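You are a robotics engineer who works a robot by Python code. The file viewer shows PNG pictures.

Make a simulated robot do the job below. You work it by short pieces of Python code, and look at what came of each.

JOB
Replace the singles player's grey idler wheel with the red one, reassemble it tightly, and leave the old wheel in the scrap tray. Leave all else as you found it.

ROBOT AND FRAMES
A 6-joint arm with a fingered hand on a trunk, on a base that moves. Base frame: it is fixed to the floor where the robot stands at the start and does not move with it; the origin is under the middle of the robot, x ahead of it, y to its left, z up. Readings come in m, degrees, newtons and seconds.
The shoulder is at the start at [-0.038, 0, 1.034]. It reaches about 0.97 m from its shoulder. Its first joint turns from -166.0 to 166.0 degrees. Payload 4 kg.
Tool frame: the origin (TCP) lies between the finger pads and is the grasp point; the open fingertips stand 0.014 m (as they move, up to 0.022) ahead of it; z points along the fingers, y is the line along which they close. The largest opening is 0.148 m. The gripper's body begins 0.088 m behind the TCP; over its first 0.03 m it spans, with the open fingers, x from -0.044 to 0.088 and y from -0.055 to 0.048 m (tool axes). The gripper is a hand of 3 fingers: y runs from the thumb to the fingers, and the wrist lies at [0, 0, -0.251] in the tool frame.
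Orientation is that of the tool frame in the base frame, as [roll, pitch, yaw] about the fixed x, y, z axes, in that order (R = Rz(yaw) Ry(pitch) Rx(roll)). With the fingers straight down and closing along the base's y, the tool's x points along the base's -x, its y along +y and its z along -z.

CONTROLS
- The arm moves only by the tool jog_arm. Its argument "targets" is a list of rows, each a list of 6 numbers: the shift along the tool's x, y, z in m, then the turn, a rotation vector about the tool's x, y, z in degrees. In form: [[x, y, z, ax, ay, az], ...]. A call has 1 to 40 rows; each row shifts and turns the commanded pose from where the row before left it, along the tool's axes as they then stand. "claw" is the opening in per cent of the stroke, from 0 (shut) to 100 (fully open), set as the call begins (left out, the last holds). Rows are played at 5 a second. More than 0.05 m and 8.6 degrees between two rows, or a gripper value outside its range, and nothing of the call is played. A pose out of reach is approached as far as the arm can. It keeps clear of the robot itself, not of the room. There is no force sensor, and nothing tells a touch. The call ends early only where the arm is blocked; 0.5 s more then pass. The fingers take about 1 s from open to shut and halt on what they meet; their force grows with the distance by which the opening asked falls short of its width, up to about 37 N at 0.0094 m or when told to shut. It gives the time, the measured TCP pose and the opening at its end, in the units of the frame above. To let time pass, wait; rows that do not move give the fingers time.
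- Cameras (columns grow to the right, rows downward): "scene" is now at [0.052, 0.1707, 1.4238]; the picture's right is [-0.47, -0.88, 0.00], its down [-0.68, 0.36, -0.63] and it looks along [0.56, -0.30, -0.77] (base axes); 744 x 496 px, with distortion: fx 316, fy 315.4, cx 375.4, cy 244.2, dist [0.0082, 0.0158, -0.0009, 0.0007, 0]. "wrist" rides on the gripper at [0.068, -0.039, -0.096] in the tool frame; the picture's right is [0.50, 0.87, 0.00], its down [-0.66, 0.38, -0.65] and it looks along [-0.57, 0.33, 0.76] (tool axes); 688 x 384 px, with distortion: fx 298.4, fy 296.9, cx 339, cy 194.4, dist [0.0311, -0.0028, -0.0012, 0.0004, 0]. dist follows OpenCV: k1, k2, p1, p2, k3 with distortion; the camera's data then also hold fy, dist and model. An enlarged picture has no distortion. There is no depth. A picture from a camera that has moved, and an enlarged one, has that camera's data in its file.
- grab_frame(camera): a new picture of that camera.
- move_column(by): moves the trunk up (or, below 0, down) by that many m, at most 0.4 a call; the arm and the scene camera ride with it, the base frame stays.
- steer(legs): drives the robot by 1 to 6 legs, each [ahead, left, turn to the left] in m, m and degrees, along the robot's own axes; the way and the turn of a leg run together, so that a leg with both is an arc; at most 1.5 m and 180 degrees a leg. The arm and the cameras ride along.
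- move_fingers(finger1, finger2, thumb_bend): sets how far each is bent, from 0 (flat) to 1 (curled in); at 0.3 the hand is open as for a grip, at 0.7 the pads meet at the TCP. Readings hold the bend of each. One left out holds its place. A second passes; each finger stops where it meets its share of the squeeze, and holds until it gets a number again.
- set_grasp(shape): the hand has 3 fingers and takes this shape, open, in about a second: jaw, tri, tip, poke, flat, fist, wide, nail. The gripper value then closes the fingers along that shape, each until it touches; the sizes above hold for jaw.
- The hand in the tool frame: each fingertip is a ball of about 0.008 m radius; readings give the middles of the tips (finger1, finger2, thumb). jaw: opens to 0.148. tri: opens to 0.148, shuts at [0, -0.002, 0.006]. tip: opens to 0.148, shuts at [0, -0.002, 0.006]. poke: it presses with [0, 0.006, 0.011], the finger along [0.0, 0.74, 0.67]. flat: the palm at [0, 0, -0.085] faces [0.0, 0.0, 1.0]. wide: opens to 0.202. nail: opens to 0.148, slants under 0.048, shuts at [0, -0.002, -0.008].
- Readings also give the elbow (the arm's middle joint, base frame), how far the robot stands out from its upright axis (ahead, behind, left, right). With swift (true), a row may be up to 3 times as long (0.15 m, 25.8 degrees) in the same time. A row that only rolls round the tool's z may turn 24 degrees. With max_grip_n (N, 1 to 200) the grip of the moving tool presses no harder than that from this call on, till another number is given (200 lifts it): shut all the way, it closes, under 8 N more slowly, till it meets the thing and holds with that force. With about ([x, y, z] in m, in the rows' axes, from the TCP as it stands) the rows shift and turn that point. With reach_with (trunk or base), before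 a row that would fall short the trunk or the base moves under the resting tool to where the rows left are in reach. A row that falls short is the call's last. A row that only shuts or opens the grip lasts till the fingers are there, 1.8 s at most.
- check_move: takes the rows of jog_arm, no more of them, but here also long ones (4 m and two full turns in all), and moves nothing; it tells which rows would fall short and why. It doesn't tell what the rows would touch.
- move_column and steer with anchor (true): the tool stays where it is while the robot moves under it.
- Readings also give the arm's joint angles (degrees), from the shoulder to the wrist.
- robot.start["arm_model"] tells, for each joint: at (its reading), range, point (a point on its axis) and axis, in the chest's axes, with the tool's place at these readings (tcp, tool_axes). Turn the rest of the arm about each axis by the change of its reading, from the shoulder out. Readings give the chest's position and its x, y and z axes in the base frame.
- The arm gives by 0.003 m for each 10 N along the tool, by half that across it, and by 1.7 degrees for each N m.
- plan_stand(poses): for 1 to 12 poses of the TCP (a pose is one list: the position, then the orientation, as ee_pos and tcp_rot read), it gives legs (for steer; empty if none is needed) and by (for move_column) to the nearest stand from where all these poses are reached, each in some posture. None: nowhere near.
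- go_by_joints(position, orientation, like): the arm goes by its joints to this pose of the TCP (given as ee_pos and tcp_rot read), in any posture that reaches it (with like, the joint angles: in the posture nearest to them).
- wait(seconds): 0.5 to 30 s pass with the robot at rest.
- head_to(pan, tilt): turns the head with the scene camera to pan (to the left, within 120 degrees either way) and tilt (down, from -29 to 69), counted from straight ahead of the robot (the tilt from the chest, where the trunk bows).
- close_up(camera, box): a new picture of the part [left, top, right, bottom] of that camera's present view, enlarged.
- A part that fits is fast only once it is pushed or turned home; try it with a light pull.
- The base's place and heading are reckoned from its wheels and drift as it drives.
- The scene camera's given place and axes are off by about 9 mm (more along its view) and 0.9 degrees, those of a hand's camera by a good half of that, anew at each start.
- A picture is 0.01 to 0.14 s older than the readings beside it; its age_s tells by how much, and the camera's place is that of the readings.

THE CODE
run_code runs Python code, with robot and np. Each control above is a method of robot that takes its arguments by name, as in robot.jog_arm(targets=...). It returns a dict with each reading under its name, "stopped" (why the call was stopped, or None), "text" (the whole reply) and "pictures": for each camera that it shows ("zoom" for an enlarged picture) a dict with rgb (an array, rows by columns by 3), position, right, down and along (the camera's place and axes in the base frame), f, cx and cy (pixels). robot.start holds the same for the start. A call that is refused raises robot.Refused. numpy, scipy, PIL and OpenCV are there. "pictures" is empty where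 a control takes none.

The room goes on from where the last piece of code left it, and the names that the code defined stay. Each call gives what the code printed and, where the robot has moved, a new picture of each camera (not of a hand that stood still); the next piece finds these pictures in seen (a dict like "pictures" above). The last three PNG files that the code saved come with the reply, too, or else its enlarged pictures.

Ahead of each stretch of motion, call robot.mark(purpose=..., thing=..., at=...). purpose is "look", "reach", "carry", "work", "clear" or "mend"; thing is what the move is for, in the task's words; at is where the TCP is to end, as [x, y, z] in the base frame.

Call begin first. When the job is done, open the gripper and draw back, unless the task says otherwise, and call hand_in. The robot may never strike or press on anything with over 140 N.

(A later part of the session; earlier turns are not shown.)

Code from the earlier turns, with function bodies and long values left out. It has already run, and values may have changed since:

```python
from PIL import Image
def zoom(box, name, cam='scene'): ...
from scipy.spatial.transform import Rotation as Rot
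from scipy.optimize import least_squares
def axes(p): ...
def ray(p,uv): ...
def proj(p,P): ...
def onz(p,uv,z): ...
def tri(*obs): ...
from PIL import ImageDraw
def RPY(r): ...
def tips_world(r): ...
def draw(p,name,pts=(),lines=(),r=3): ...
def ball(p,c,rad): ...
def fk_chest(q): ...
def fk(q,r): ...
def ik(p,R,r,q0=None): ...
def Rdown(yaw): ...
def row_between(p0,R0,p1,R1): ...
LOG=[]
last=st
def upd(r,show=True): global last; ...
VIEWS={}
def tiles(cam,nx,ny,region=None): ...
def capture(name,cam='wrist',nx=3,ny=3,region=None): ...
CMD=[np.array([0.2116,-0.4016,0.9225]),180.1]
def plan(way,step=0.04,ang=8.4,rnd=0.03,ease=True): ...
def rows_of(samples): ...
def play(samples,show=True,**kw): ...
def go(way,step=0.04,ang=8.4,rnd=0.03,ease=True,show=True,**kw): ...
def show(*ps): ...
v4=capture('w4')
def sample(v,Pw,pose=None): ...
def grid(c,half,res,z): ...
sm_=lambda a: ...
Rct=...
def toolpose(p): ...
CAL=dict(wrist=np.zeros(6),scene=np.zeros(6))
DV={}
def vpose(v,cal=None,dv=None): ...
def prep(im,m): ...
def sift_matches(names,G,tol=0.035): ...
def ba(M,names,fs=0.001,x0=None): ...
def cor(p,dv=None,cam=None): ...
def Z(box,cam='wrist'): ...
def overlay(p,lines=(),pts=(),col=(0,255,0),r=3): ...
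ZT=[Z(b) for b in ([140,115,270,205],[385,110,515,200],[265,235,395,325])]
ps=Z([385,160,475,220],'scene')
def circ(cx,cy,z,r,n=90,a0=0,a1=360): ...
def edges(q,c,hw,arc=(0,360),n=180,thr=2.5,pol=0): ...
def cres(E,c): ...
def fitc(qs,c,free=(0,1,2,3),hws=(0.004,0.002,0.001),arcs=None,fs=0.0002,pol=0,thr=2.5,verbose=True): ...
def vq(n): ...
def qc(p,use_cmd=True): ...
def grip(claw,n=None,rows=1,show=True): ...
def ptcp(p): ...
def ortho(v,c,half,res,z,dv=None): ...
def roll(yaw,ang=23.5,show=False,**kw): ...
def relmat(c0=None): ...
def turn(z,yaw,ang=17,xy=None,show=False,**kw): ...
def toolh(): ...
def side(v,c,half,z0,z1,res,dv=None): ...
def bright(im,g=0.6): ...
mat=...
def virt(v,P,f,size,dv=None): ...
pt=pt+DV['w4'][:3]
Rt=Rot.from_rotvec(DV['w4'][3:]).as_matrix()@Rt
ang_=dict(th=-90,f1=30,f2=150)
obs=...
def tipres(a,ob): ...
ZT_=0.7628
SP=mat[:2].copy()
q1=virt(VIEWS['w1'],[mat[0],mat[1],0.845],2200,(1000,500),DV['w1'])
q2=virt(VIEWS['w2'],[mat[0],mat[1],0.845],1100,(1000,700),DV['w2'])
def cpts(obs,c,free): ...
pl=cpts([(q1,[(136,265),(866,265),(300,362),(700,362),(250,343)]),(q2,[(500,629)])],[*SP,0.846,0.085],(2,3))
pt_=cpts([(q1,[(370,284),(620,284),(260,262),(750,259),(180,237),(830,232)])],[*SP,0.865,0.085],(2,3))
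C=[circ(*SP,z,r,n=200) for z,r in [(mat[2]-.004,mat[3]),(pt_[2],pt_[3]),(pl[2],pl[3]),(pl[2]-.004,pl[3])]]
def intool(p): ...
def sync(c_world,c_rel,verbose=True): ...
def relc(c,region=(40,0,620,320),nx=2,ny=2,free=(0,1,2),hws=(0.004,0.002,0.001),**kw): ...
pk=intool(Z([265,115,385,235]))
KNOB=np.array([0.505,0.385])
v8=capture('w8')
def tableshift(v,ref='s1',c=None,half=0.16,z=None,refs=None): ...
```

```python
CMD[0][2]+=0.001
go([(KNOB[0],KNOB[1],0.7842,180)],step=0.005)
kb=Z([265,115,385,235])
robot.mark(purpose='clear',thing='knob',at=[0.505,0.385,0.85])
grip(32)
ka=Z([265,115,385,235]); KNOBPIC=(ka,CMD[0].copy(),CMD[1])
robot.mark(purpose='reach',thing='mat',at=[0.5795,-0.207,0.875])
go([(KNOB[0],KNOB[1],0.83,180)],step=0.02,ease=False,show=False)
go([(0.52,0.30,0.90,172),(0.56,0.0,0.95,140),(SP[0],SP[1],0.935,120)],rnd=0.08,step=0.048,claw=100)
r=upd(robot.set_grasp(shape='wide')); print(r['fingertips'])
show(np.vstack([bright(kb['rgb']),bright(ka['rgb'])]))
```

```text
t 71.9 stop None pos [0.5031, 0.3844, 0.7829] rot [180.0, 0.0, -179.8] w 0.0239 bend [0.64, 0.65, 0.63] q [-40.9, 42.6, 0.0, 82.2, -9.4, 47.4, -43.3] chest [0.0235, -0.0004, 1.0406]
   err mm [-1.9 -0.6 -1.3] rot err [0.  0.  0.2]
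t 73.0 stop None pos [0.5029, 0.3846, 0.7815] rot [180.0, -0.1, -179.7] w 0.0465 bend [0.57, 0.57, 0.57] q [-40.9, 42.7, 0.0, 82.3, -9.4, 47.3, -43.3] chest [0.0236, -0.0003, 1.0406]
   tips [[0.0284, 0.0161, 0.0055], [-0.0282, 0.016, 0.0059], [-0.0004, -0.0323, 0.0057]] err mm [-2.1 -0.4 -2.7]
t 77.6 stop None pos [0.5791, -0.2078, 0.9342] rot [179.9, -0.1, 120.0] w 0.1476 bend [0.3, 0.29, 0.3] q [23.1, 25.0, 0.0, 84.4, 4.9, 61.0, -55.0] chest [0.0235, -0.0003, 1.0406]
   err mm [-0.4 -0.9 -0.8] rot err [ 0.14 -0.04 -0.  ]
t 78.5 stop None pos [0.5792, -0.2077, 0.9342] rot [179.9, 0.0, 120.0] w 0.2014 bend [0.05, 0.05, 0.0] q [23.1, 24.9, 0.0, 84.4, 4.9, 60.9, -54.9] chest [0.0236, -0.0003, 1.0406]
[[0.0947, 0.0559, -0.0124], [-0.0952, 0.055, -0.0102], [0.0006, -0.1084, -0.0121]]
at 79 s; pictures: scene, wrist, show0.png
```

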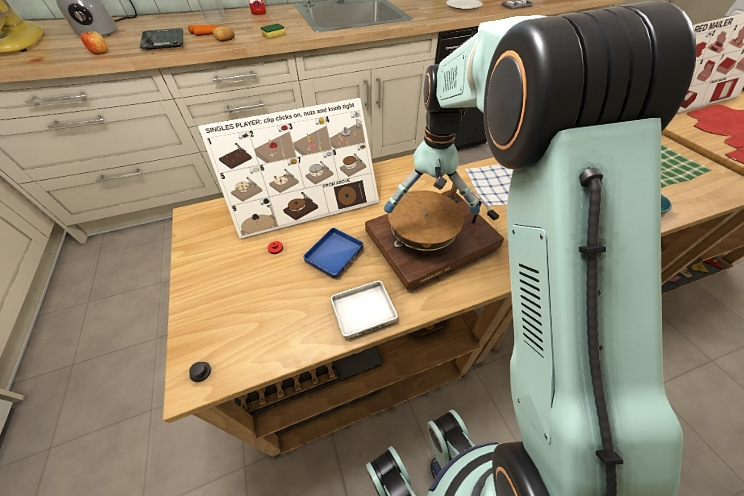

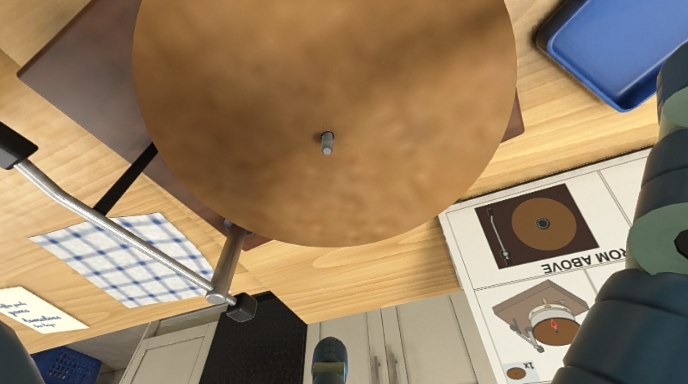

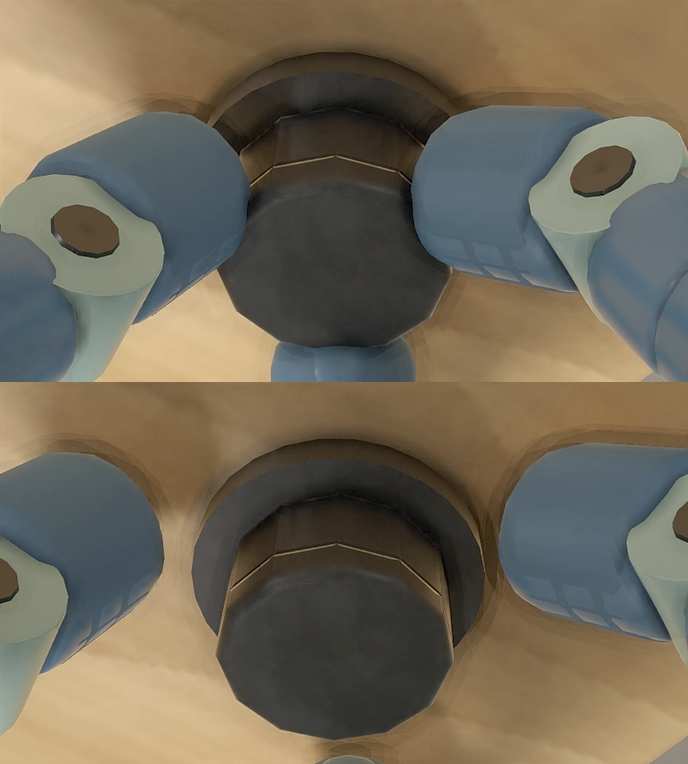

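```python
v9=capture('w9',nx=2,ny=2)
CMD[0]=sync(mat,relc(mat))
zf1=Z([378,160,432,222],'scene'); zf2=Z([436,160,490,222],'scene')
T=CMD[0]+np.array(last['fingertips'])@Rdown(CMD[1]).T
sp=intool(Z([295,120,360,165]))
show(np.hstack([overlay(cor(z),[ball(cor(z),t,0.008) for t in T],T) for z in (zf1,zf2)]),sp['rgb'])
```

```text
circle [  0.88   0.07 -55.79  93.32] n 127 med 0.047 inl 0.99
tool is at cmd + [-0.88 -0.07 -0.04]
at 79 s; pictures: show0.png, show1.png
```

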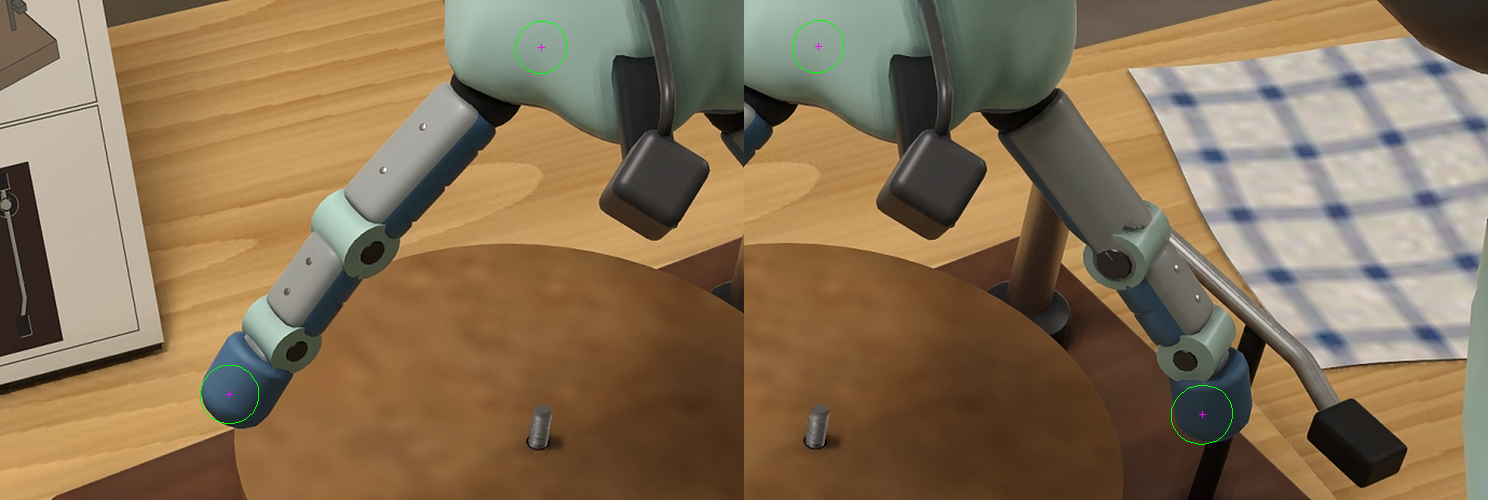

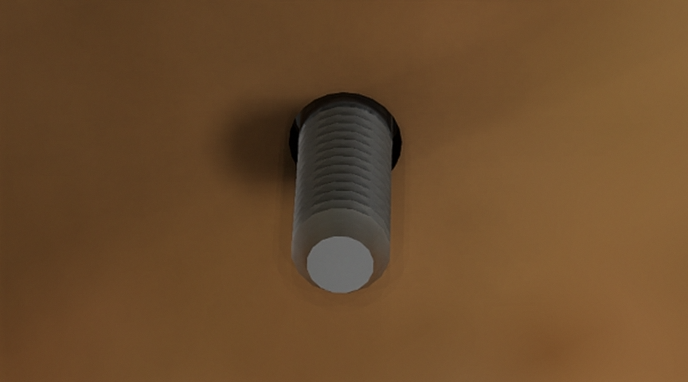

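```python
def fing(q,uv,baseang,tcp,w=0.009):
    a=np.radians(baseang); er=np.array([np.cos(a),np.sin(a),0]); et=np.array([-np.sin(a),np.cos(a),0])
    o,d=ray(q,uv); sgn=np.sign((o-tcp)@et); s=(sgn*w-(o-tcp)@et)/(d@et); P=o+s*d-tcp; return np.round(np.array([P@er,-P[2]])*1000,1)
for w in (0.009,0.0105):
    print('wide f1',[fing(cor(zf1),uv,90,CMD[0],w) for uv in [(374,253),(297,351)]],'thumb',[fing(cor(zf2),uv,210,CMD[0],w) for uv in [(369,263),(441,360)]])
    for n,uvs in [('w2',dict(th=[(14,231),(48,121)],f1=[(605,228),(571,117)])),('w4',dict(th=[(31,229),(182,169)],f1=[(562,224),(468,149)])),('w7',dict(th=[(118,229),(242,188)],f1=[(488,229),(407,169)]))]:
        v=VIEWS[n]; q=intool(v['full']); y=v['cmd'][1]
        print(n,v['r']['bend'],'th',[fing(q,uv,y+90,np.zeros(3),w) for uv in uvs['th']],'f1',[fing(q,uv,y-30,np.zeros(3),w) for uv in uvs['f1']])
q=intool(Z([295,120,360,165])); 
hole=cpts([(q,[(343,93),(304,107),(290,140),(402,140),(385,107),(394,168),(296,163)])],[0,0,mat[2]-CMD[0][2],0.003],(0,1,3))
for h in (0.013,0.014,0.015,0.016): cpts([(q,[(340,236),(307,263),(374,263),(340,293)])],[0,0,mat[2]+h-CMD[0][2],0.003],(0,1,3))
show(sp['rgb'][:8,:8])
```

```text
wide f1 [array([ 73.4, -55.8]), array([ 95.5, -30.4])] thumb [array([ 76. , -57.2]), array([101.2, -35.3])]
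w2 [0.3, 0.3, 0.3] th [array([ 64.4, -47.9]), array([ 77.4, -18.3])] f1 [array([ 66.3, -49.2]), array([ 77.1, -18.4])]
w4 [0.52, 0.52, 0.52] th [array([ 63. , -46.4]), array([ 47.7, -17.4])] f1 [array([ 61.4, -45.6]), array([ 54.5, -13.5])]
w7 [0.64, 0.65, 0.63] th [array([ 51.3, -41.4]), array([ 31.1, -15.8])] f1 [array([ 49.7, -41.6]), array([ 37.1, -11. ])]
wide f1 [array([ 74.5, -57.3]), array([ 96.4, -32.1])] thumb [array([ 76.4, -58.4]), array([101.4, -36.6])]
w2 [0.3, 0.3, 0.3] th [array([ 63.6, -48.8]), array([ 76.4, -19.9])] f1 [array([ 65.8, -50.2]), array([ 76.3, -20.1])]
w4 [0.52, 0.52, 0.52] th [array([ 62.3, -47.3]), array([ 47.4, -19. ])] f1 [array([ 61. , -46.6]), array([ 54.2, -15.4])]
w7 [0.64, 0.65, 0.63] th [array([ 50.9, -42.4]), array([ 31.1, -17.4])] f1 [array([ 49.6, -42.8]), array([ 37.3, -13. ])]
[  1.11   0.26 -55.79   3.54] [-0.04  0.05 -0.01  0.01  0.   -0.   -0.01]
[  1.72  -0.13 -42.79   2.  ] [ 0. -0. -0.  0.]
[  1.19   0.23 -41.79   1.98] [ 0. -0. -0.  0.]
[  0.65   0.6  -40.79   1.96] [ 0. -0. -0.  0.]
[  0.12   0.96 -39.79   1.95] [ 0. -0. -0.  0.]
at 79 s; pictures: show0.png
```

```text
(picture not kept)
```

```python
go([(SP[0],SP[1],0.8715,120)],step=0.022)
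c=relc(mat,region=(0,0,688,384)); tool=sync(mat,c)
zb=Z([375,175,480,255],'scene')
grip(0,10)
c=relc(mat,region=(0,0,688,384)); tool=sync(mat,c)
za=Z([375,175,480,255],'scene')
show(zb,za)
```

```text
t 79.8 stop None pos [0.5814, -0.2068, 0.8707] rot [179.9, -0.1, 120.0] w 0.2015 bend [0.04, 0.05, 0.0] q [22.5, 29.6, 0.0, 87.6, 5.2, 53.1, -55.1] chest [0.0237, -0.0004, 1.0406]
   err mm [ 1.9  0.1 -0.8] rot err [ 0.14 -0.04 -0.  ]
circle [ 0.18 -0.06  5.9  93.32] n 135 med 0.028 inl 0.99
tool is at cmd + [-0.18  0.06  1.77]
t 81.1 stop None pos [0.5793, -0.2065, 0.8721] rot [179.9, 0.0, 120.0] w 0.1834 bend [0.14, 0.15, 0.1] q [22.5, 29.5, 0.0, 87.6, 5.2, 53.1, -55.1] chest [0.0233, -0.0004, 1.0406]
   tips [[0.0867, 0.0499, -0.0062], [-0.0861, 0.0504, -0.0063], [0.0005, -0.0986, -0.0049]] err mm [-0.2  0.4  0.6]
circle [ 0.51  0.48  6.52 93.32] n 134 med 0.054 inl 0.95
tool is at cmd + [-0.51 -0.48  1.15]
at 81 s; pictures: scene, wrist, show0.png, show1.png
```

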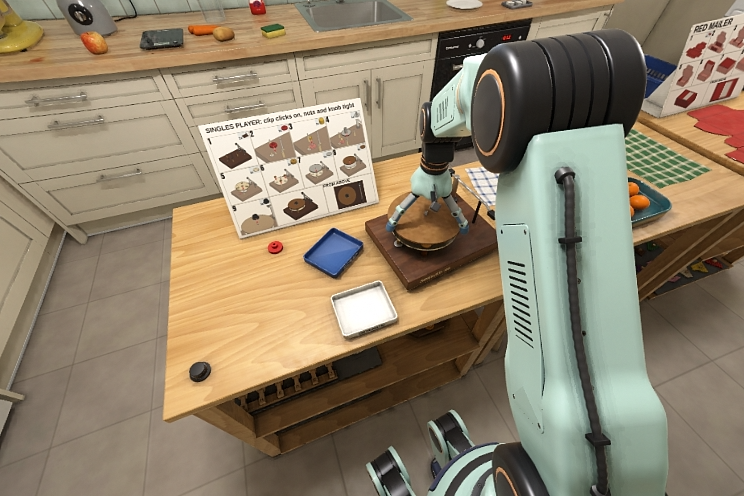

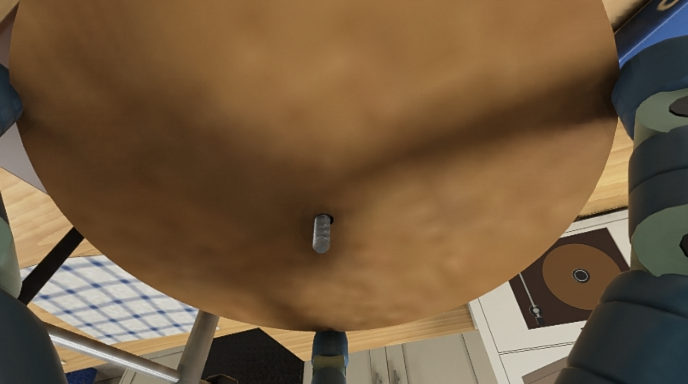

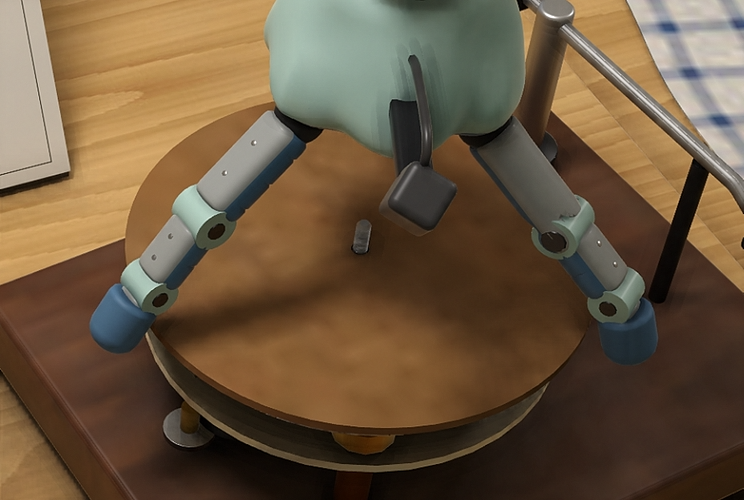

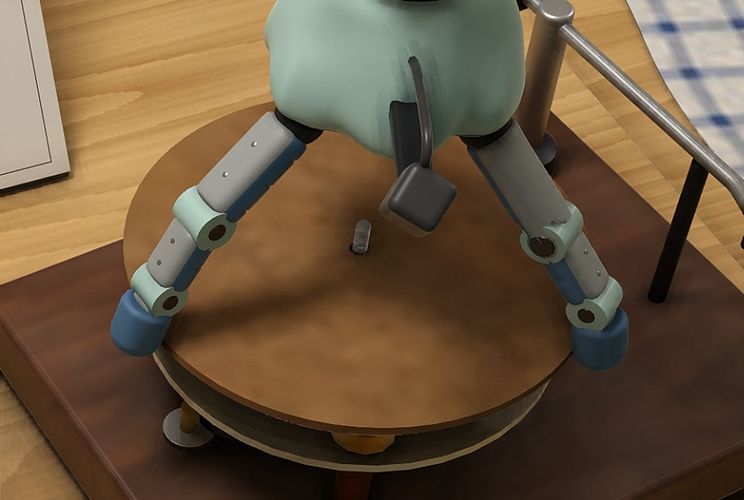

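```python
robot.mark(purpose='carry',thing='mat',at=[0.478,0.018,0.781])
go([(SP[0],SP[1],0.905,120)],step=0.007)
def fit3(qs,c,n0=(0,0,1),hws=(0.003,0.0015,0.001),free_r=False,verbose=True,arcs=None,pol=0):
    """tilted circle: returns centre, radius, tilt (deg about x,y)"""
    c=np.array(c,float); x=np.r_[c[:3],0,0,c[3]]
    def tf(q,x):
        Rr=Rot.from_rotvec([x[3],x[4],0]).as_matrix(); qq=dict(q); qq['position']=Rr.T@(q['position']-x[:3])
        for k in('right','down','along'): qq[k]=Rr.T@q[k]
        return qq,Rr
    for hw in hws:
        Es=[]
        for i,q in enumerate(qs):
            qq,Rr=tf(q,x); E=edges(qq,[0,0,0,x[5]],hw,arcs[i] if arcs else (0,360),pol=pol); Es.append(np.hstack([E[:,:3]@Rr.T+x[:3],E[:,3:]@Rr.T]))
        E=np.vstack(Es)
        def f(y):
            Rr=Rot.from_rotvec([y[3],y[4],0]).as_matrix(); return np.r_[cres(np.hstack([(E[:,:3]-y[:3])@Rr,E[:,3:]@Rr]),np.array([0,0,0,y[5]])),(y[5]-c[3])*(0 if free_r else 30),y[3:5]*0.002]
        s=least_squares(f,x,loss='cauchy',f_scale=max(0.0002,hw/6),x_scale=[1e-3]*3+[1e-2]*2+[1e-3]); x=s.x
    if verbose: print('disc',np.round(x[:3]*1000,2),'tilt',np.round(np.degrees(x[3:5]),2),'r',round(x[5]*1000,2),'n',len(E),'med',round(np.median(np.abs(s.fun))*1000,3))
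    return x
d=fit3([intool(p) for p in tiles('wrist',2,2)],[0,0,0.006,mat[3]])
show(Z([375,165,480,255],'scene'))
```

```text
t 83.0 stop None pos [0.5818, -0.2055, 0.9048] rot [179.9, 0.0, 120.0] w 0.1835 bend [0.15, 0.15, 0.11] q [22.7, 27.1, 0.0, 86.0, 5.0, 57.2, -55.0] chest [0.0236, -0.0004, 1.0406]
   err mm [ 2.3  1.4 -0.2] rot err [ 0.05 -0.09  0.  ]
disc [0.94 1.06 4.65] tilt [-0.49  0.02] r 93.32 n 129 med 0.028
at 83 s; pictures: scene, wrist, show0.png
```

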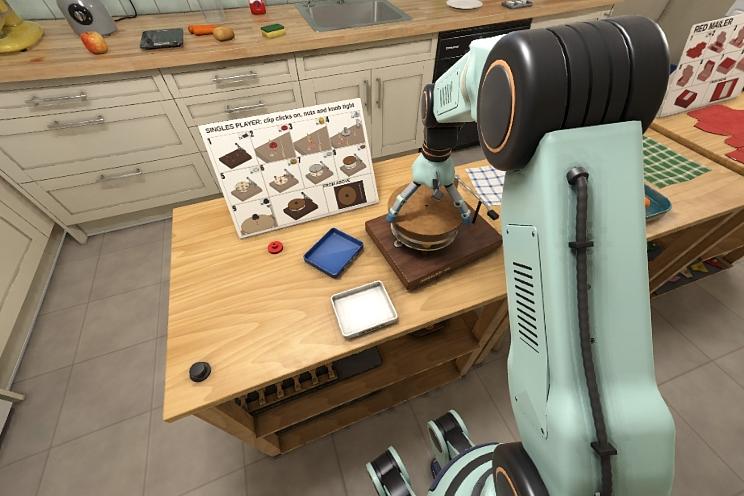

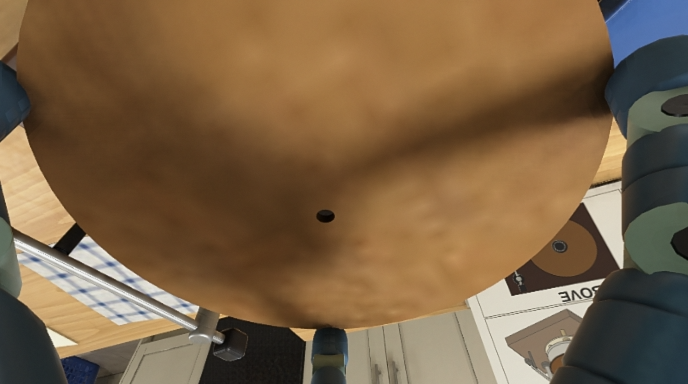

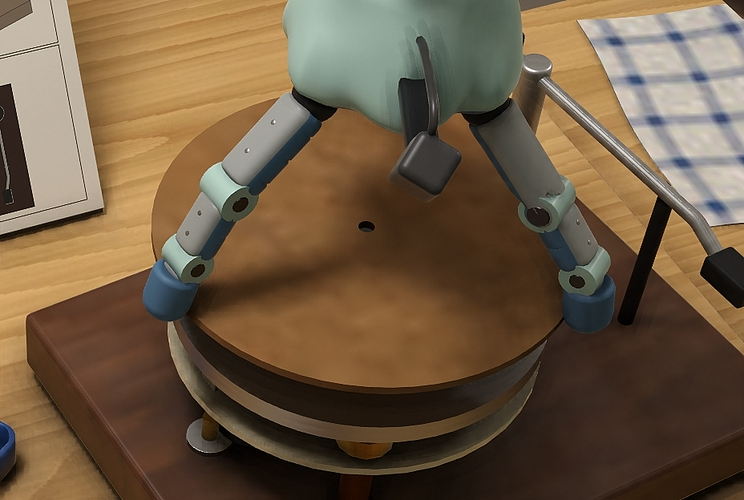

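```python
def gridim(im,c,half,res,stepm=0.02):
    im=Image.fromarray(im);d=ImageDraw.Draw(im); hx,hy=(half,half) if np.isscalar(half) else half
    for xx in np.arange(np.ceil((c[0]-hx)/stepm)*stepm,c[0]+hx,stepm):
        w=(c[0]+hx-xx)/res; d.line([(0,w),(8,w)],fill=(255,255,0)); d.text((10,w-5),'%.3f'%xx,fill=(255,255,0))
        for yy in np.arange(np.ceil((c[1]-hy)/stepm)*stepm,c[1]+hy,stepm):
            u=(c[1]+hy-yy)/res; d.line([(u-2,w),(u+2,w)],fill=(0,255,255));d.line([(u,w-2),(u,w+2)],fill=(0,255,255))
    for yy in np.arange(np.ceil((c[1]-hy)/stepm)*stepm,c[1]+hy,stepm):
        u=(c[1]+hy-yy)/res; d.text((u-12,2),'%.3f'%yy,fill=(255,255,0))
    return np.array(im)
c=(0.478,0.018)
ims=[gridim(ortho(VIEWS[n],c,0.09,0.0004,0.783,DV[n]),c,0.09,0.0004) for n in ['s1','w7','w1']]
show(np.hstack(ims))
```

```text
at 83 s; pictures: show0.png
```

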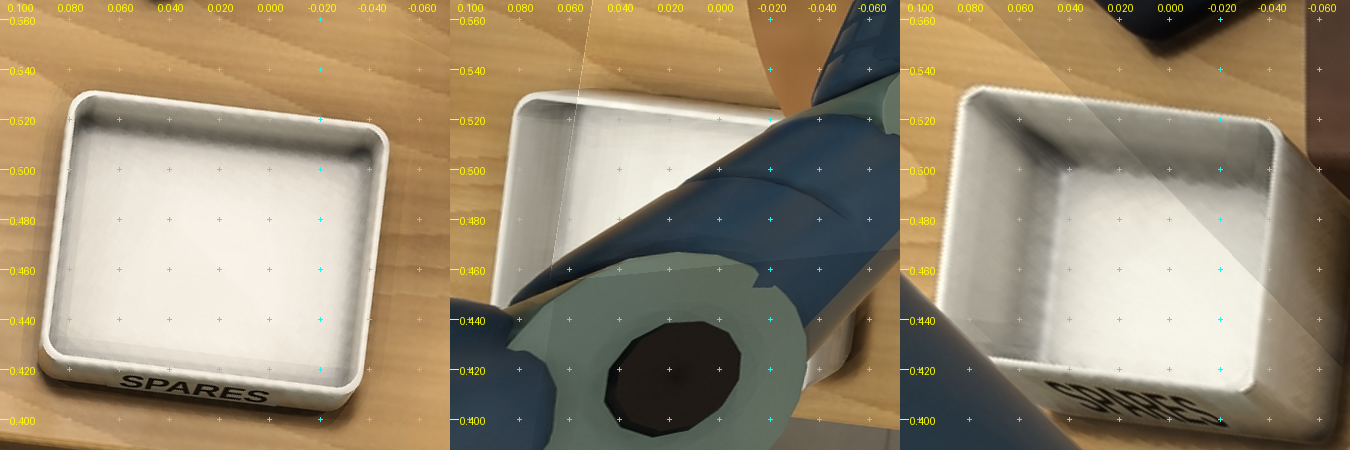

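```python
TRAY=np.array([0.471,0.022])
robot.mark(purpose='carry',thing='mat',at=[0.471,0.022,0.783])
go([(0.57,-0.187,0.914,120),(TRAY[0]-0.001,TRAY[1]-0.001,0.90,120),(TRAY[0]-0.001,TRAY[1]-0.001,0.793,120)],step=0.03,rnd=0.05)
d=fit3([intool(p) for p in tiles('wrist',2,2)],[0,0,0.005,mat[3]])
print(ptcp(robot.grab_frame(camera='wrist')['pictures']['wrist']))
zpl=Z([380,185,470,255],'scene')
show(zpl)
```

```text
t 86.2 stop None pos [0.4733, 0.0218, 0.8016] rot [177.6, 3.2, 120.2] w 0.1154 bend [0.4, 0.37, 0.36] q [-3.9, 18.6, 0.0, 123.8, -6.2, 23.7, -20.5] chest [0.0221, 0.0003, 1.0401]
   err mm [3.3 0.8 8.6] rot err [-1.56 -3.68  0.27]
disc [-39.87 -39.35  79.22] tilt [ 0. -0.] r 93.32 n 0 med 0.0
(array([ 1.2 ,  0.06, 10.91]), array([-1.43, -3.49,  0.07]))
at 90 s; pictures: scene, wrist, show0.png
```

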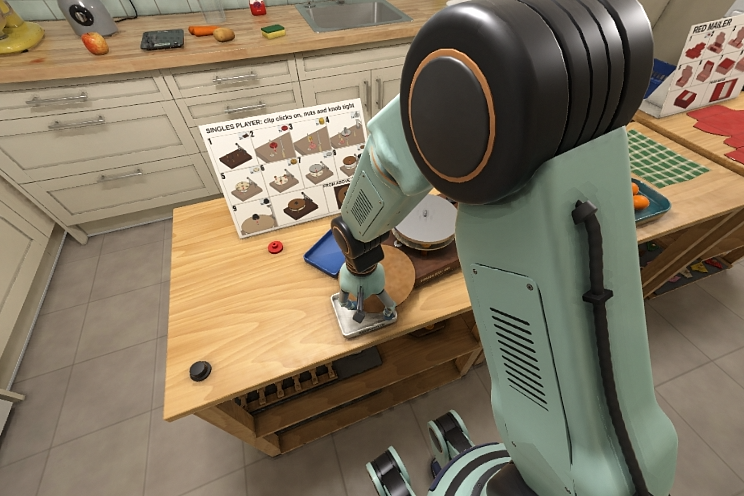

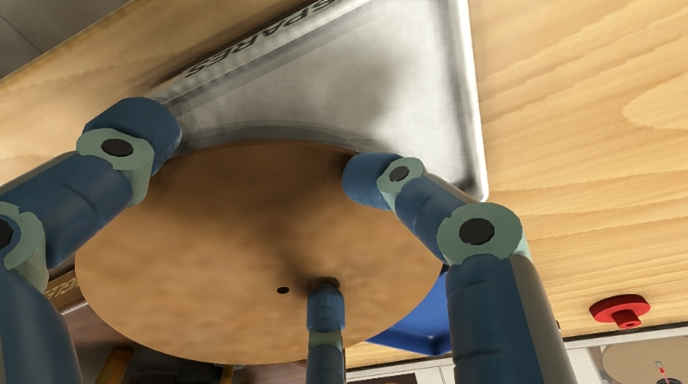

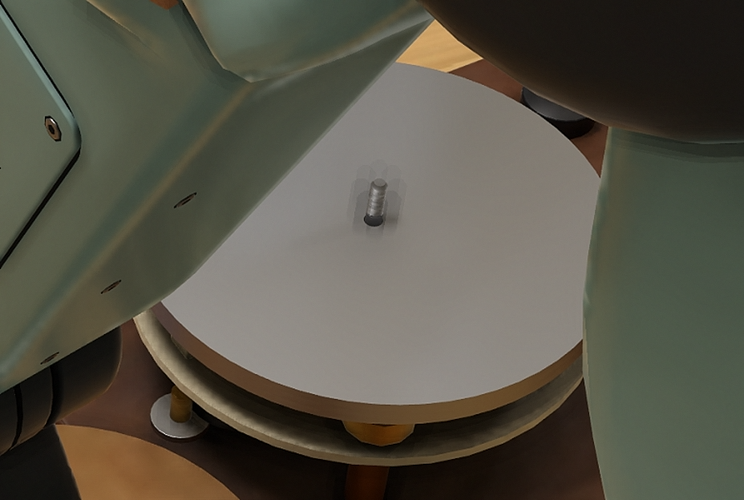

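```python
robot.mark(purpose='mend',thing='mat',at=[0.47,0.02,0.88])
go([(CMD[0][0],CMD[0][1],0.885,120)],step=0.03,claw=38)
v10=capture('w10'); print(ptcp(v10['full']))
s3=capture('s3','scene',2,2,(300,200,460,340))
show(Z([300,215,470,345],'scene'))
```

```text
t 92.2 stop None pos [0.4701, 0.0217, 0.8836] rot [179.9, -0.1, 120.0] w 0.077 bend [0.49, 0.49, 0.49] q [-3.0, 9.5, 0.0, 119.3, -0.7, 40.5, -26.4] chest [0.0225, -0.0012, 1.04]
   err mm [ 0.1  0.7 -1.4] rot err [ 0.14 -0.04 -0.  ]
(array([1.57, 1.02, 0.88]), array([ 0.09, -0.03,  0.05]))
at 92 s; pictures: scene, wrist, show0.png
```

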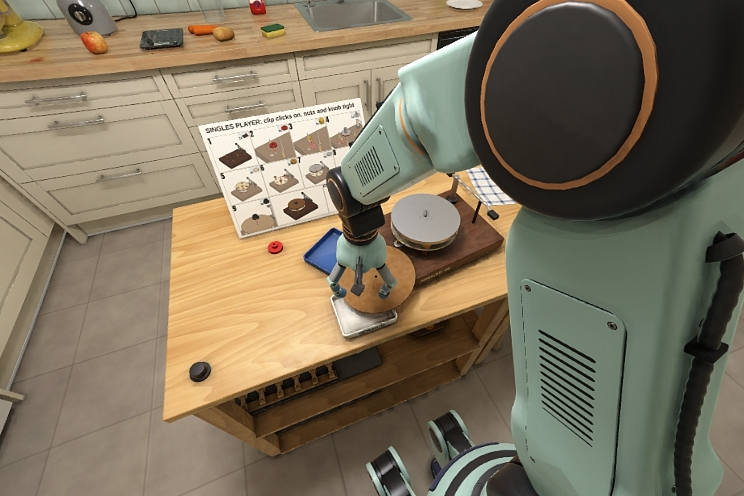

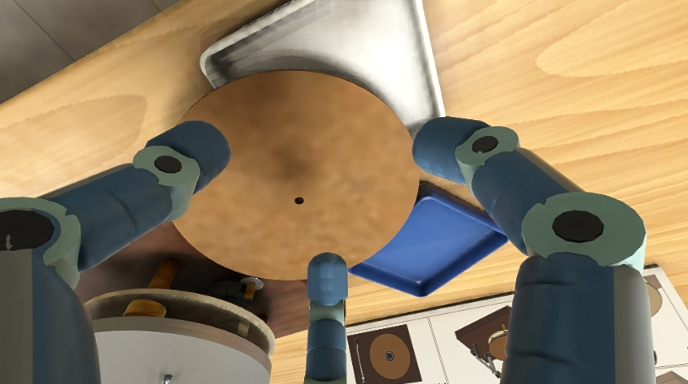

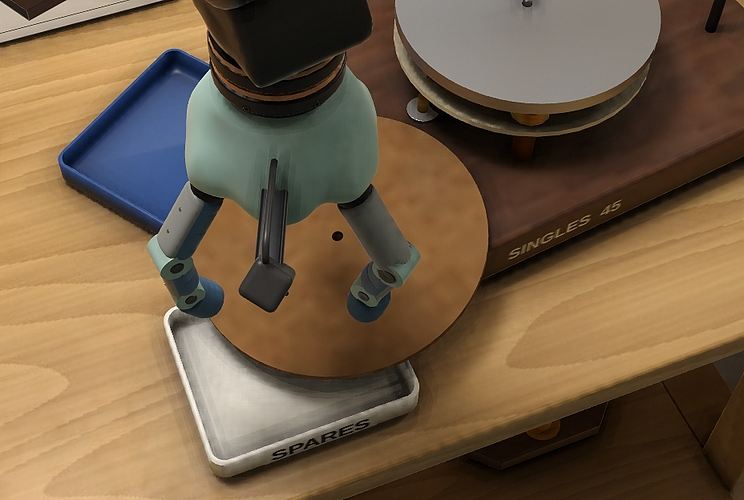

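```python
q=cor(v10['full']); qs_=cor(s3['full'])
hz=cor(Z([280,185,320,215])); X,e=tri((q,(299,200.5)),(qs_,(385,276.5))); print(X,e)
Xs=cor(Z([300,215,470,345],'scene')); X,e=tri((q,(299,200.5)),(Xs,(337.5,236))); print(X,e)
def disc_pts(obs,x0,r):
    E=np.array([np.r_[ray(q,uv)] for q,uvs in obs for uv in uvs])
    def f(y):
        Rr=Rot.from_rotvec([y[3],y[4],0]).as_matrix(); return cres(np.hstack([(E[:,:3]-y[:3])@Rr,E[:,3:]@Rr]),np.array([0,0,0,r]))
    s=least_squares(f,x0,x_scale=[1e-3]*3+[1e-2]*2); print(s.x,np.round(s.fun*1000,1)); return np.r_[s.x,r]
dm=disc_pts([(q,[(290,69),(215,90),(380,100),(419,190),(385,246),(280,280),(190,243)]),(Xs,[(488,230),(440,138),(400,118),(455,322),(330,376),(245,347)])],np.r_[X,-0.15,0],mat[3])
def fit3b(qs,x,hws=(0.002,0.001),**kw):
    Rr=Rot.from_rotvec([x[3],x[4],0]).as_matrix(); out=[]
    for q in qs:
        qq=dict(q); qq['position']=Rr.T@(q['position']-x[:3])
        for k in('right','down','along'): qq[k]=Rr.T@q[k]
        out.append(qq)
    y=fit3(out,[0,0,0,x[5]],hws=hws,verbose=False,**kw); n=Rr@Rot.from_rotvec([y[3],y[4],0]).as_matrix()[:,2]
    ax=np.cross([0,0,1],n); ax=ax/max(np.linalg.norm(ax),1e-9)*np.arccos(n[2]); res=np.r_[x[:3]+Rr@y[:3],ax[:2],y[5]]
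    print('disc',np.round(res[:3]*1000,2),'tilt',np.round(np.degrees(res[3:5]),2)); return res
dm=fit3b([cor(p) for p in v10['tiles']],dm)
def ring(x,r=None,dz=0,n=120):
    return x[:3]+circ(0,0,dz,x[5] if r is None else r,n=n)@Rot.from_rotvec([x[3],x[4],0]).as_matrix().T
for a,P in zip(range(0,360,15),ring(dm,0.107,n=25)): print(a,np.round(P,3),end=' | ')
c=(0.53,-0.04)
im=gridim(ortho(VIEWS['s1'],c,0.16,0.0005,0.783,DV['s1']),c,0.16,0.0005,0.04); im2=gridim(ortho(v10,c,0.16,0.0005,0.783),c,0.16,0.0005,0.04)
def drawtop(im,c,half,res,L,col=(0,255,0)):
    im=Image.fromarray(im);d=ImageDraw.Draw(im); hx,hy=(half,half) if np.isscalar(half) else half
    for l in L: d.line([((c[1]+hy-p[1])/res,(c[0]+hx-p[0])/res) for p in l],fill=col)
    return np.array(im)
show(np.hstack([drawtop(i,c,0.16,0.0005,[ring(dm),ring(dm,0.118)]) for i in (im,im2)]))
```

```text
[ 0.5597 -0.0778  0.7329] [0.0094, 0.0094]
[ 0.5256 -0.0391  0.7947] [0.0014, 0.0014]
[ 0.5198 -0.0364  0.8045 -0.1252 -0.036 ] [ 1.1 -1.3  2.1  1.8 -1.1 -1.  -0.6  0.4  2.   1.3  0.8  0.4 -1.8]
disc [520.78 -33.63 803.95] tilt [-8.89 -0.05]
0 [ 0.628 -0.034  0.804] | 15 [ 0.624 -0.006  0.8  ] | 30 [0.613 0.019 0.796] | 45 [0.596 0.041 0.792] | 60 [0.574 0.058 0.79 ] | 75 [0.548 0.068 0.788] | 90 [0.521 0.072 0.787] | 105 [0.493 0.068 0.788] | 120 [0.467 0.058 0.79 ] | 135 [0.445 0.041 0.792] | 150 [0.428 0.019 0.796] | 165 [ 0.417 -0.006  0.8  ] | 180 [ 0.414 -0.034  0.804] | 195 [ 0.417 -0.061  0.808] | 210 [ 0.428 -0.086  0.812] | 225 [ 0.445 -0.108  0.816] | 240 [ 0.467 -0.125  0.818] | 255 [ 0.493 -0.136  0.82 ] | 270 [ 0.521 -0.139  0.82 ] | 285 [ 0.548 -0.136  0.82 ] | 300 [ 0.574 -0.125  0.818] | 315 [ 0.596 -0.108  0.816] | 330 [ 0.613 -0.086  0.812] | 345 [ 0.624 -0.061  0.808] |
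at 92 s; pictures: show0.png
```

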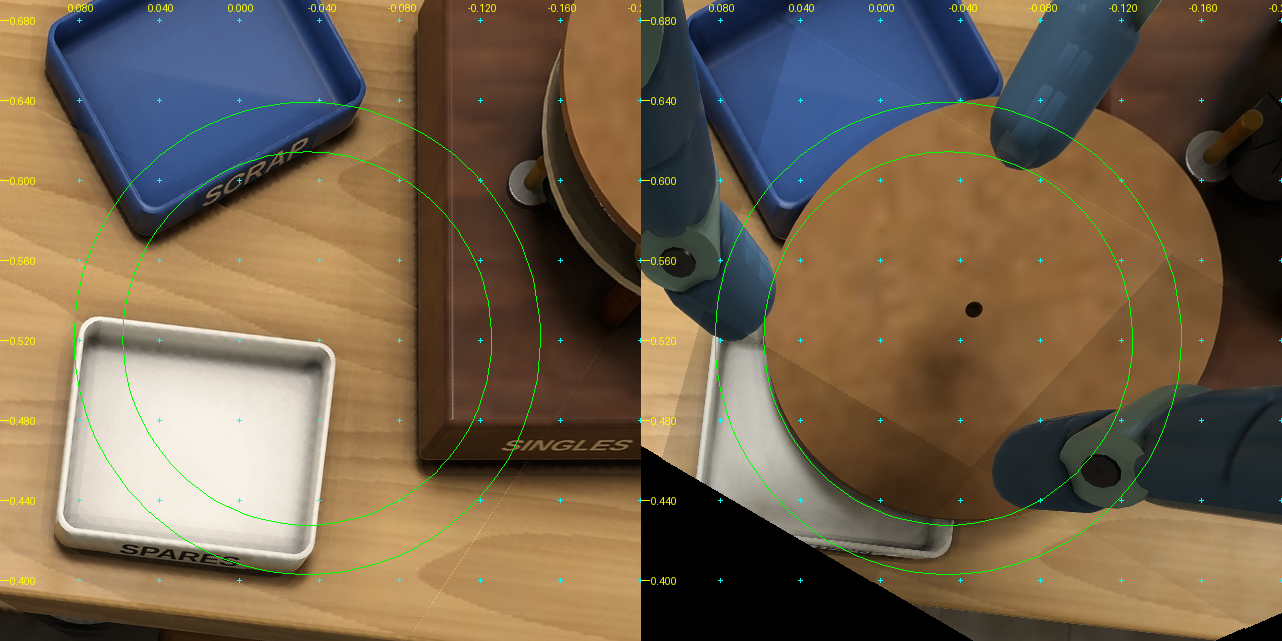

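```python
TILT=np.zeros(2)
def Rof(yaw,tilt): return Rot.from_rotvec([tilt[0],tilt[1],0],degrees=True).as_matrix()@Rdown(yaw)
def plan(way,step=0.04,ang=8.4,rnd=0.03,ease=True):
    P=[np.r_[CMD[0],CMD[1],TILT]]
    for w in way: P.append(np.r_[np.array(w,float),P[-1][len(w):]])
    pts=[P[0]]
    for i in range(1,len(P)-1):
        a,b,c=P[i-1],P[i],P[i+1]
        la=np.linalg.norm((b-a)[:3]);lc=np.linalg.norm((c-b)[:3]); d=min(rnd,0.5*la,0.5*lc)
        if d<1e-4: pts.append(b); continue
        s0=b+(a-b)*d/la;s1=b+(c-b)*d/lc
        for t in np.linspace(0,1,12): pts.append((1-t)**2*s0+2*t*(1-t)*b+t*t*s1)
    pts.append(P[-1]); pts=np.array(pts)
    d=np.diff(pts,axis=0); L=np.maximum(np.linalg.norm(d[:,:3],axis=1)/step,np.linalg.norm(d[:,3:],axis=1)/ang)+1e-9
    S=np.r_[0,np.cumsum(L)]; tot=S[-1]; n=max(1,int(np.ceil(tot-1e-6))); w=np.ones(n)
    if ease and n>=3: w=np.r_[0.5,np.ones(n-1),0.55,0.25]
    s=np.cumsum(w)/w.sum()*tot
    return np.stack([np.interp(s,S,pts[:,k]) for k in range(6)],1)
def rows_of(samples):
    rows=[];p,R=CMD[0].copy(),Rof(CMD[1],TILT)
    for s in samples:
        R1=Rof(s[3],s[4:6] if len(s)>4 else TILT); rows.append([round(float(x),7) for x in row_between(p,R,s[:3],R1)]); p,R=s[:3],R1
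    return rows
def play(samples,show=True,**kw):
    r=None
    for i in range(0,len(samples),40):
        ch=samples[i:i+40]
        r=robot.jog_arm(targets=rows_of(ch),**kw); kw.pop('claw',None)
        upd(r,show and i+40>=len(samples))
        CMD[0]=np.array(ch[-1][:3]);CMD[1]=float(ch[-1][3])
        if len(ch[-1])>4: TILT[:]=ch[-1][4:6]
        LOG[-1]['cmd']=np.r_[CMD[0],CMD[1]]
        if r['stopped']:
            print('STOPPED',r['text']); break
    if show: print('   err mm',np.round((np.array(r['ee_pos'])-CMD[0])*1000,1),'rot err',np.round(Rot.from_matrix(RPY(r['tcp_rot'])@Rof(CMD[1],TILT).T).as_rotvec(degrees=True),2))
    return r
def ptcp(p):
    R,t=toolpose(p); return np.round((t-CMD[0])*1000,2), np.round(Rot.from_matrix(R@Rof(CMD[1],TILT).T).as_rotvec(degrees=True),2)
off=toolpose(v10['full'])[1]-CMD[0]; mc=dm[:3]-off
tl=np.degrees(dm[3:5]); nrm=Rot.from_rotvec([dm[3],dm[4],0]).as_matrix()[:,2]
Pa=mc+nrm*0.012
robot.mark(purpose='mend',thing='mat',at=[float(a) for a in mc-nrm*0.019])
go([(*(mc+nrm*0.06),140,*tl),(*Pa,140,*tl)],step=0.02,rnd=0.03,claw=100)
g0=np.r_[mc-CMD[0],dm[3:]]
d=fit3b([intool(p) for p in tiles('wrist',2,2)],g0,hws=(0.004,0.002,0.001)); print('in tool',Rof(CMD[1],TILT).T@d[:3]*1000)
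show(Z([300,215,470,345],'scene'))
```

```text
t 94.1 stop None pos [0.521, -0.0323, 0.8137] rot [-173.2, 5.7, 140.1] w 0.202 bend [0.05, 0.04, 0.0] q [-0.6, 23.2, 0.0, 111.6, -15.5, 35.6, -36.3] chest [0.0226, -0.0013, 1.04]
   err mm [ 1.8  0.5 -1.2] rot err [ 0.03  0.03 -0.24]
disc [  0.27  -1.78 -12.56] tilt [-9.1   0.07]
in tool [-0.0775  0.3066 12.6852]
at 94 s; pictures: scene, wrist, show0.png
```

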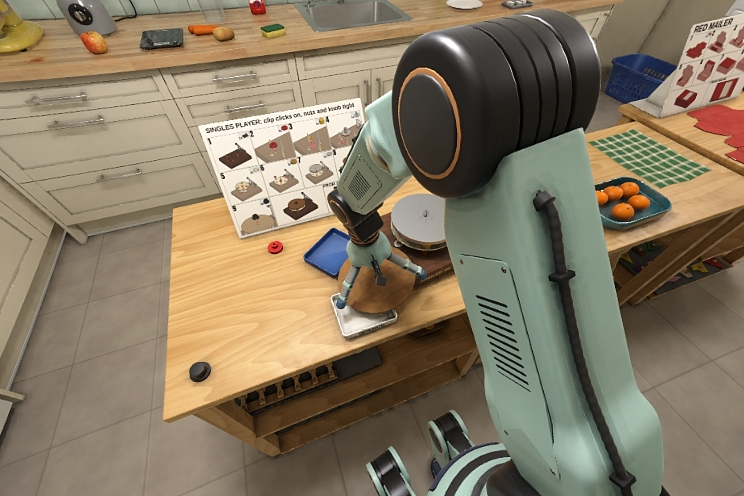

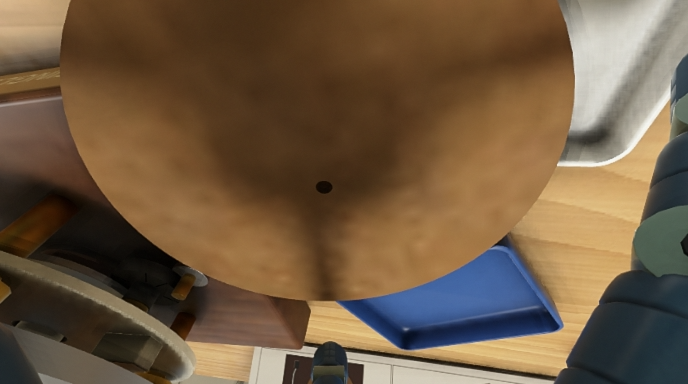

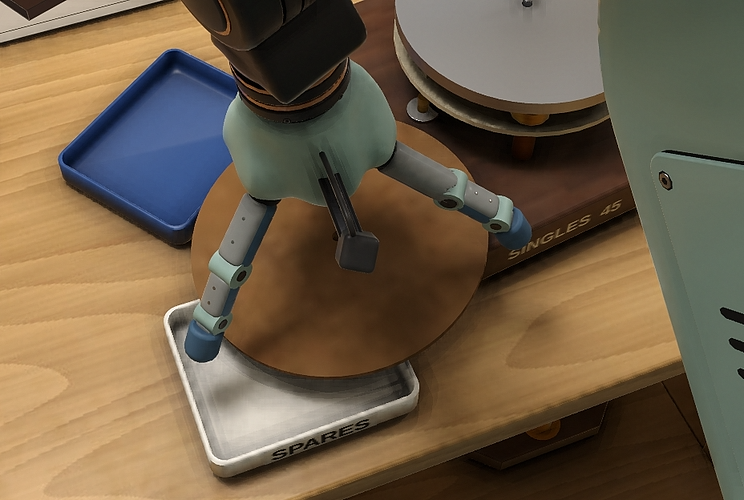

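```python
def held(r,z0,verbose=True,hws=(0.003,0.0015,0.001)):
    """pose of a disc in the hand; z0 = its top's height over the TCP"""
    R=Rof(CMD[1],TILT); g=np.r_[-R[:,2]*z0,np.radians(TILT),r]
    d=fit3b([intool(p) for p in tiles('wrist',2,2)],g,hws=hws); print('   in tool',np.round(R.T@d[:3]*1000,2)); return d
go([(*(CMD[0]-nrm*0.0317),140)],step=0.012)
held(mat[3],0.019)
grip(0,4)
held(mat[3],0.019)
go([(*(CMD[0]+[0,0,0.012]),140)],step=0.005)
held(mat[3],0.018)
show(Z([300,215,470,345],'scene'))
```

```text
t 95.6 stop None pos [0.52, -0.0383, 0.7836] rot [-173.3, 5.8, 140.1] w 0.202 bend [0.05, 0.04, 0.0] q [0.0, 26.8, 0.0, 112.0, -17.1, 31.7, -35.0] chest [0.0225, -0.0012, 1.04]
   err mm [ 0.8 -0.6 -0. ] rot err [ 0.04 -0.11 -0.23]
disc [ 0.86  3.15 18.61] tilt [-9.05  0.01]
   in tool [ -0.52   0.75 -18.87]
t 96.8 stop None pos [0.5205, -0.0379, 0.7841] rot [-173.3, 5.8, 140.3] w 0.1851 bend [0.14, 0.15, 0.09] q [-0.1, 26.7, 0.0, 112.0, -17.1, 31.7, -35.0] chest [0.0225, -0.0012, 1.04]
   tips [[0.087, 0.05, -0.0062], [-0.0863, 0.0498, -0.0062], [0.0001, -0.1009, -0.0069]] err mm [ 1.3 -0.2  0.5]
disc [-0.8   2.43 18.04] tilt [-9.11  0.05]
   in tool [  0.35  -0.8  -18.19]
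t 98.0 stop None pos [0.5194, -0.0367, 0.7949] rot [-173.3, 5.8, 140.1] w 0.1848 bend [0.14, 0.15, 0.09] q [-0.1, 25.4, 0.0, 112.0, -16.5, 33.0, -35.7] chest [0.0225, -0.0012, 1.04]
   err mm [ 0.2  1.  -0.7] rot err [ 0.04 -0.11 -0.23]
disc [-0.84  2.35 17.5 ] tilt [-8.94  0.28]
   in tool [  0.38  -0.82 -17.65]
at 98 s; pictures: scene, wrist, show0.png
```

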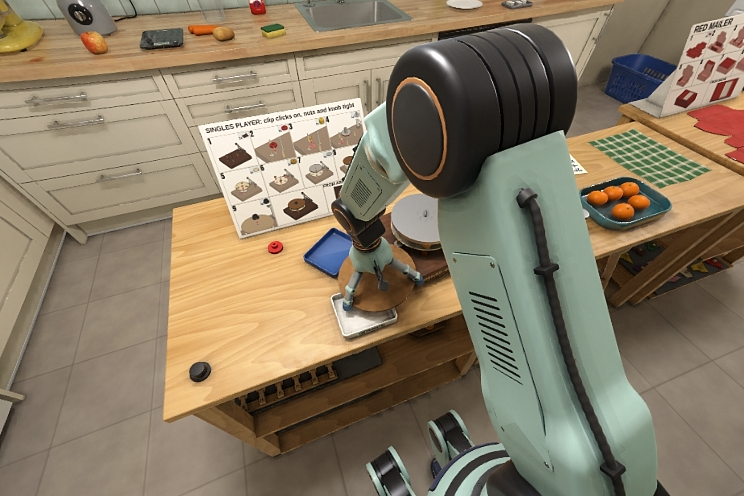

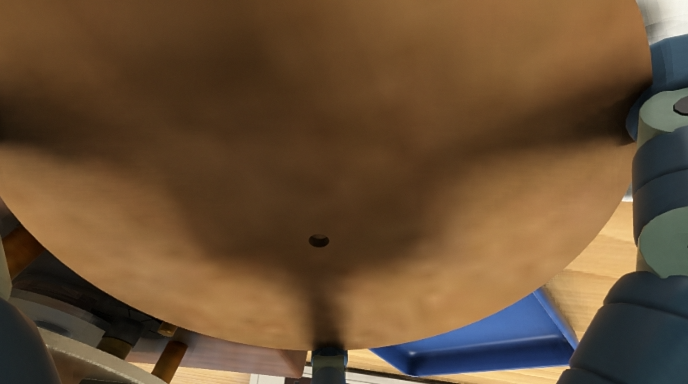

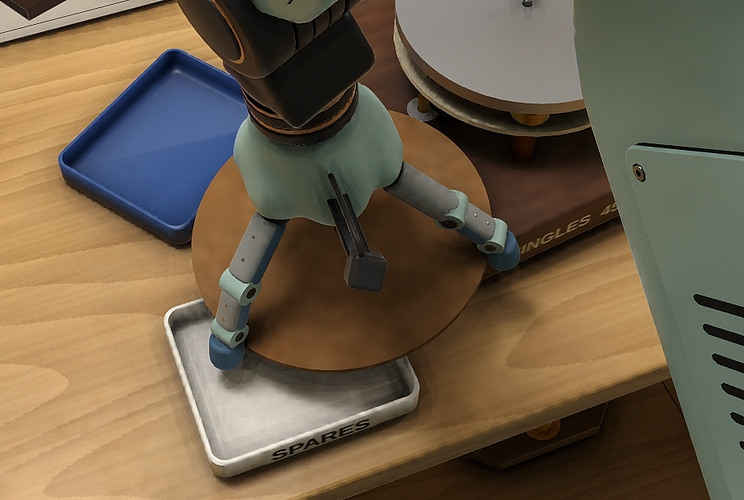

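```python
robot.mark(purpose='mend',thing='mat',at=[0.471,0.022,0.771])
go([(0.515,-0.03,0.808,137,-4,0),(TRAY[0],TRAY[1]+0.001,0.808,120,0,0),(TRAY[0],TRAY[1]+0.001,0.778,120,0,0)],step=0.015,rnd=0.012,ang=5)
d=held(mat[3],0.017); print(ptcp(robot.grab_frame(camera='wrist')['pictures']['wrist']))
show(Z([300,235,470,365],'scene'))
```

```text
t 100.5 stop None pos [0.4723, 0.0237, 0.7766] rot [-179.9, -0.3, 120.2] w 0.1845 bend [0.14, 0.16, 0.09] q [-3.0, 23.1, 0.0, 121.2, -0.9, 25.3, -26.3] chest [0.0225, -0.0012, 1.04]
   err mm [ 1.3  0.7 -1.4] rot err [0.21 0.24 0.2 ]
disc [-1.16 -0.05 17.7 ] tilt [0.09 0.37]
   in tool [  0.54  -1.02 -17.7 ]
(array([ 0.51, -0.81,  0.05]), array([0.14, 0.3 , 0.2 ]))
at 100 s; pictures: scene, wrist, show0.png
```

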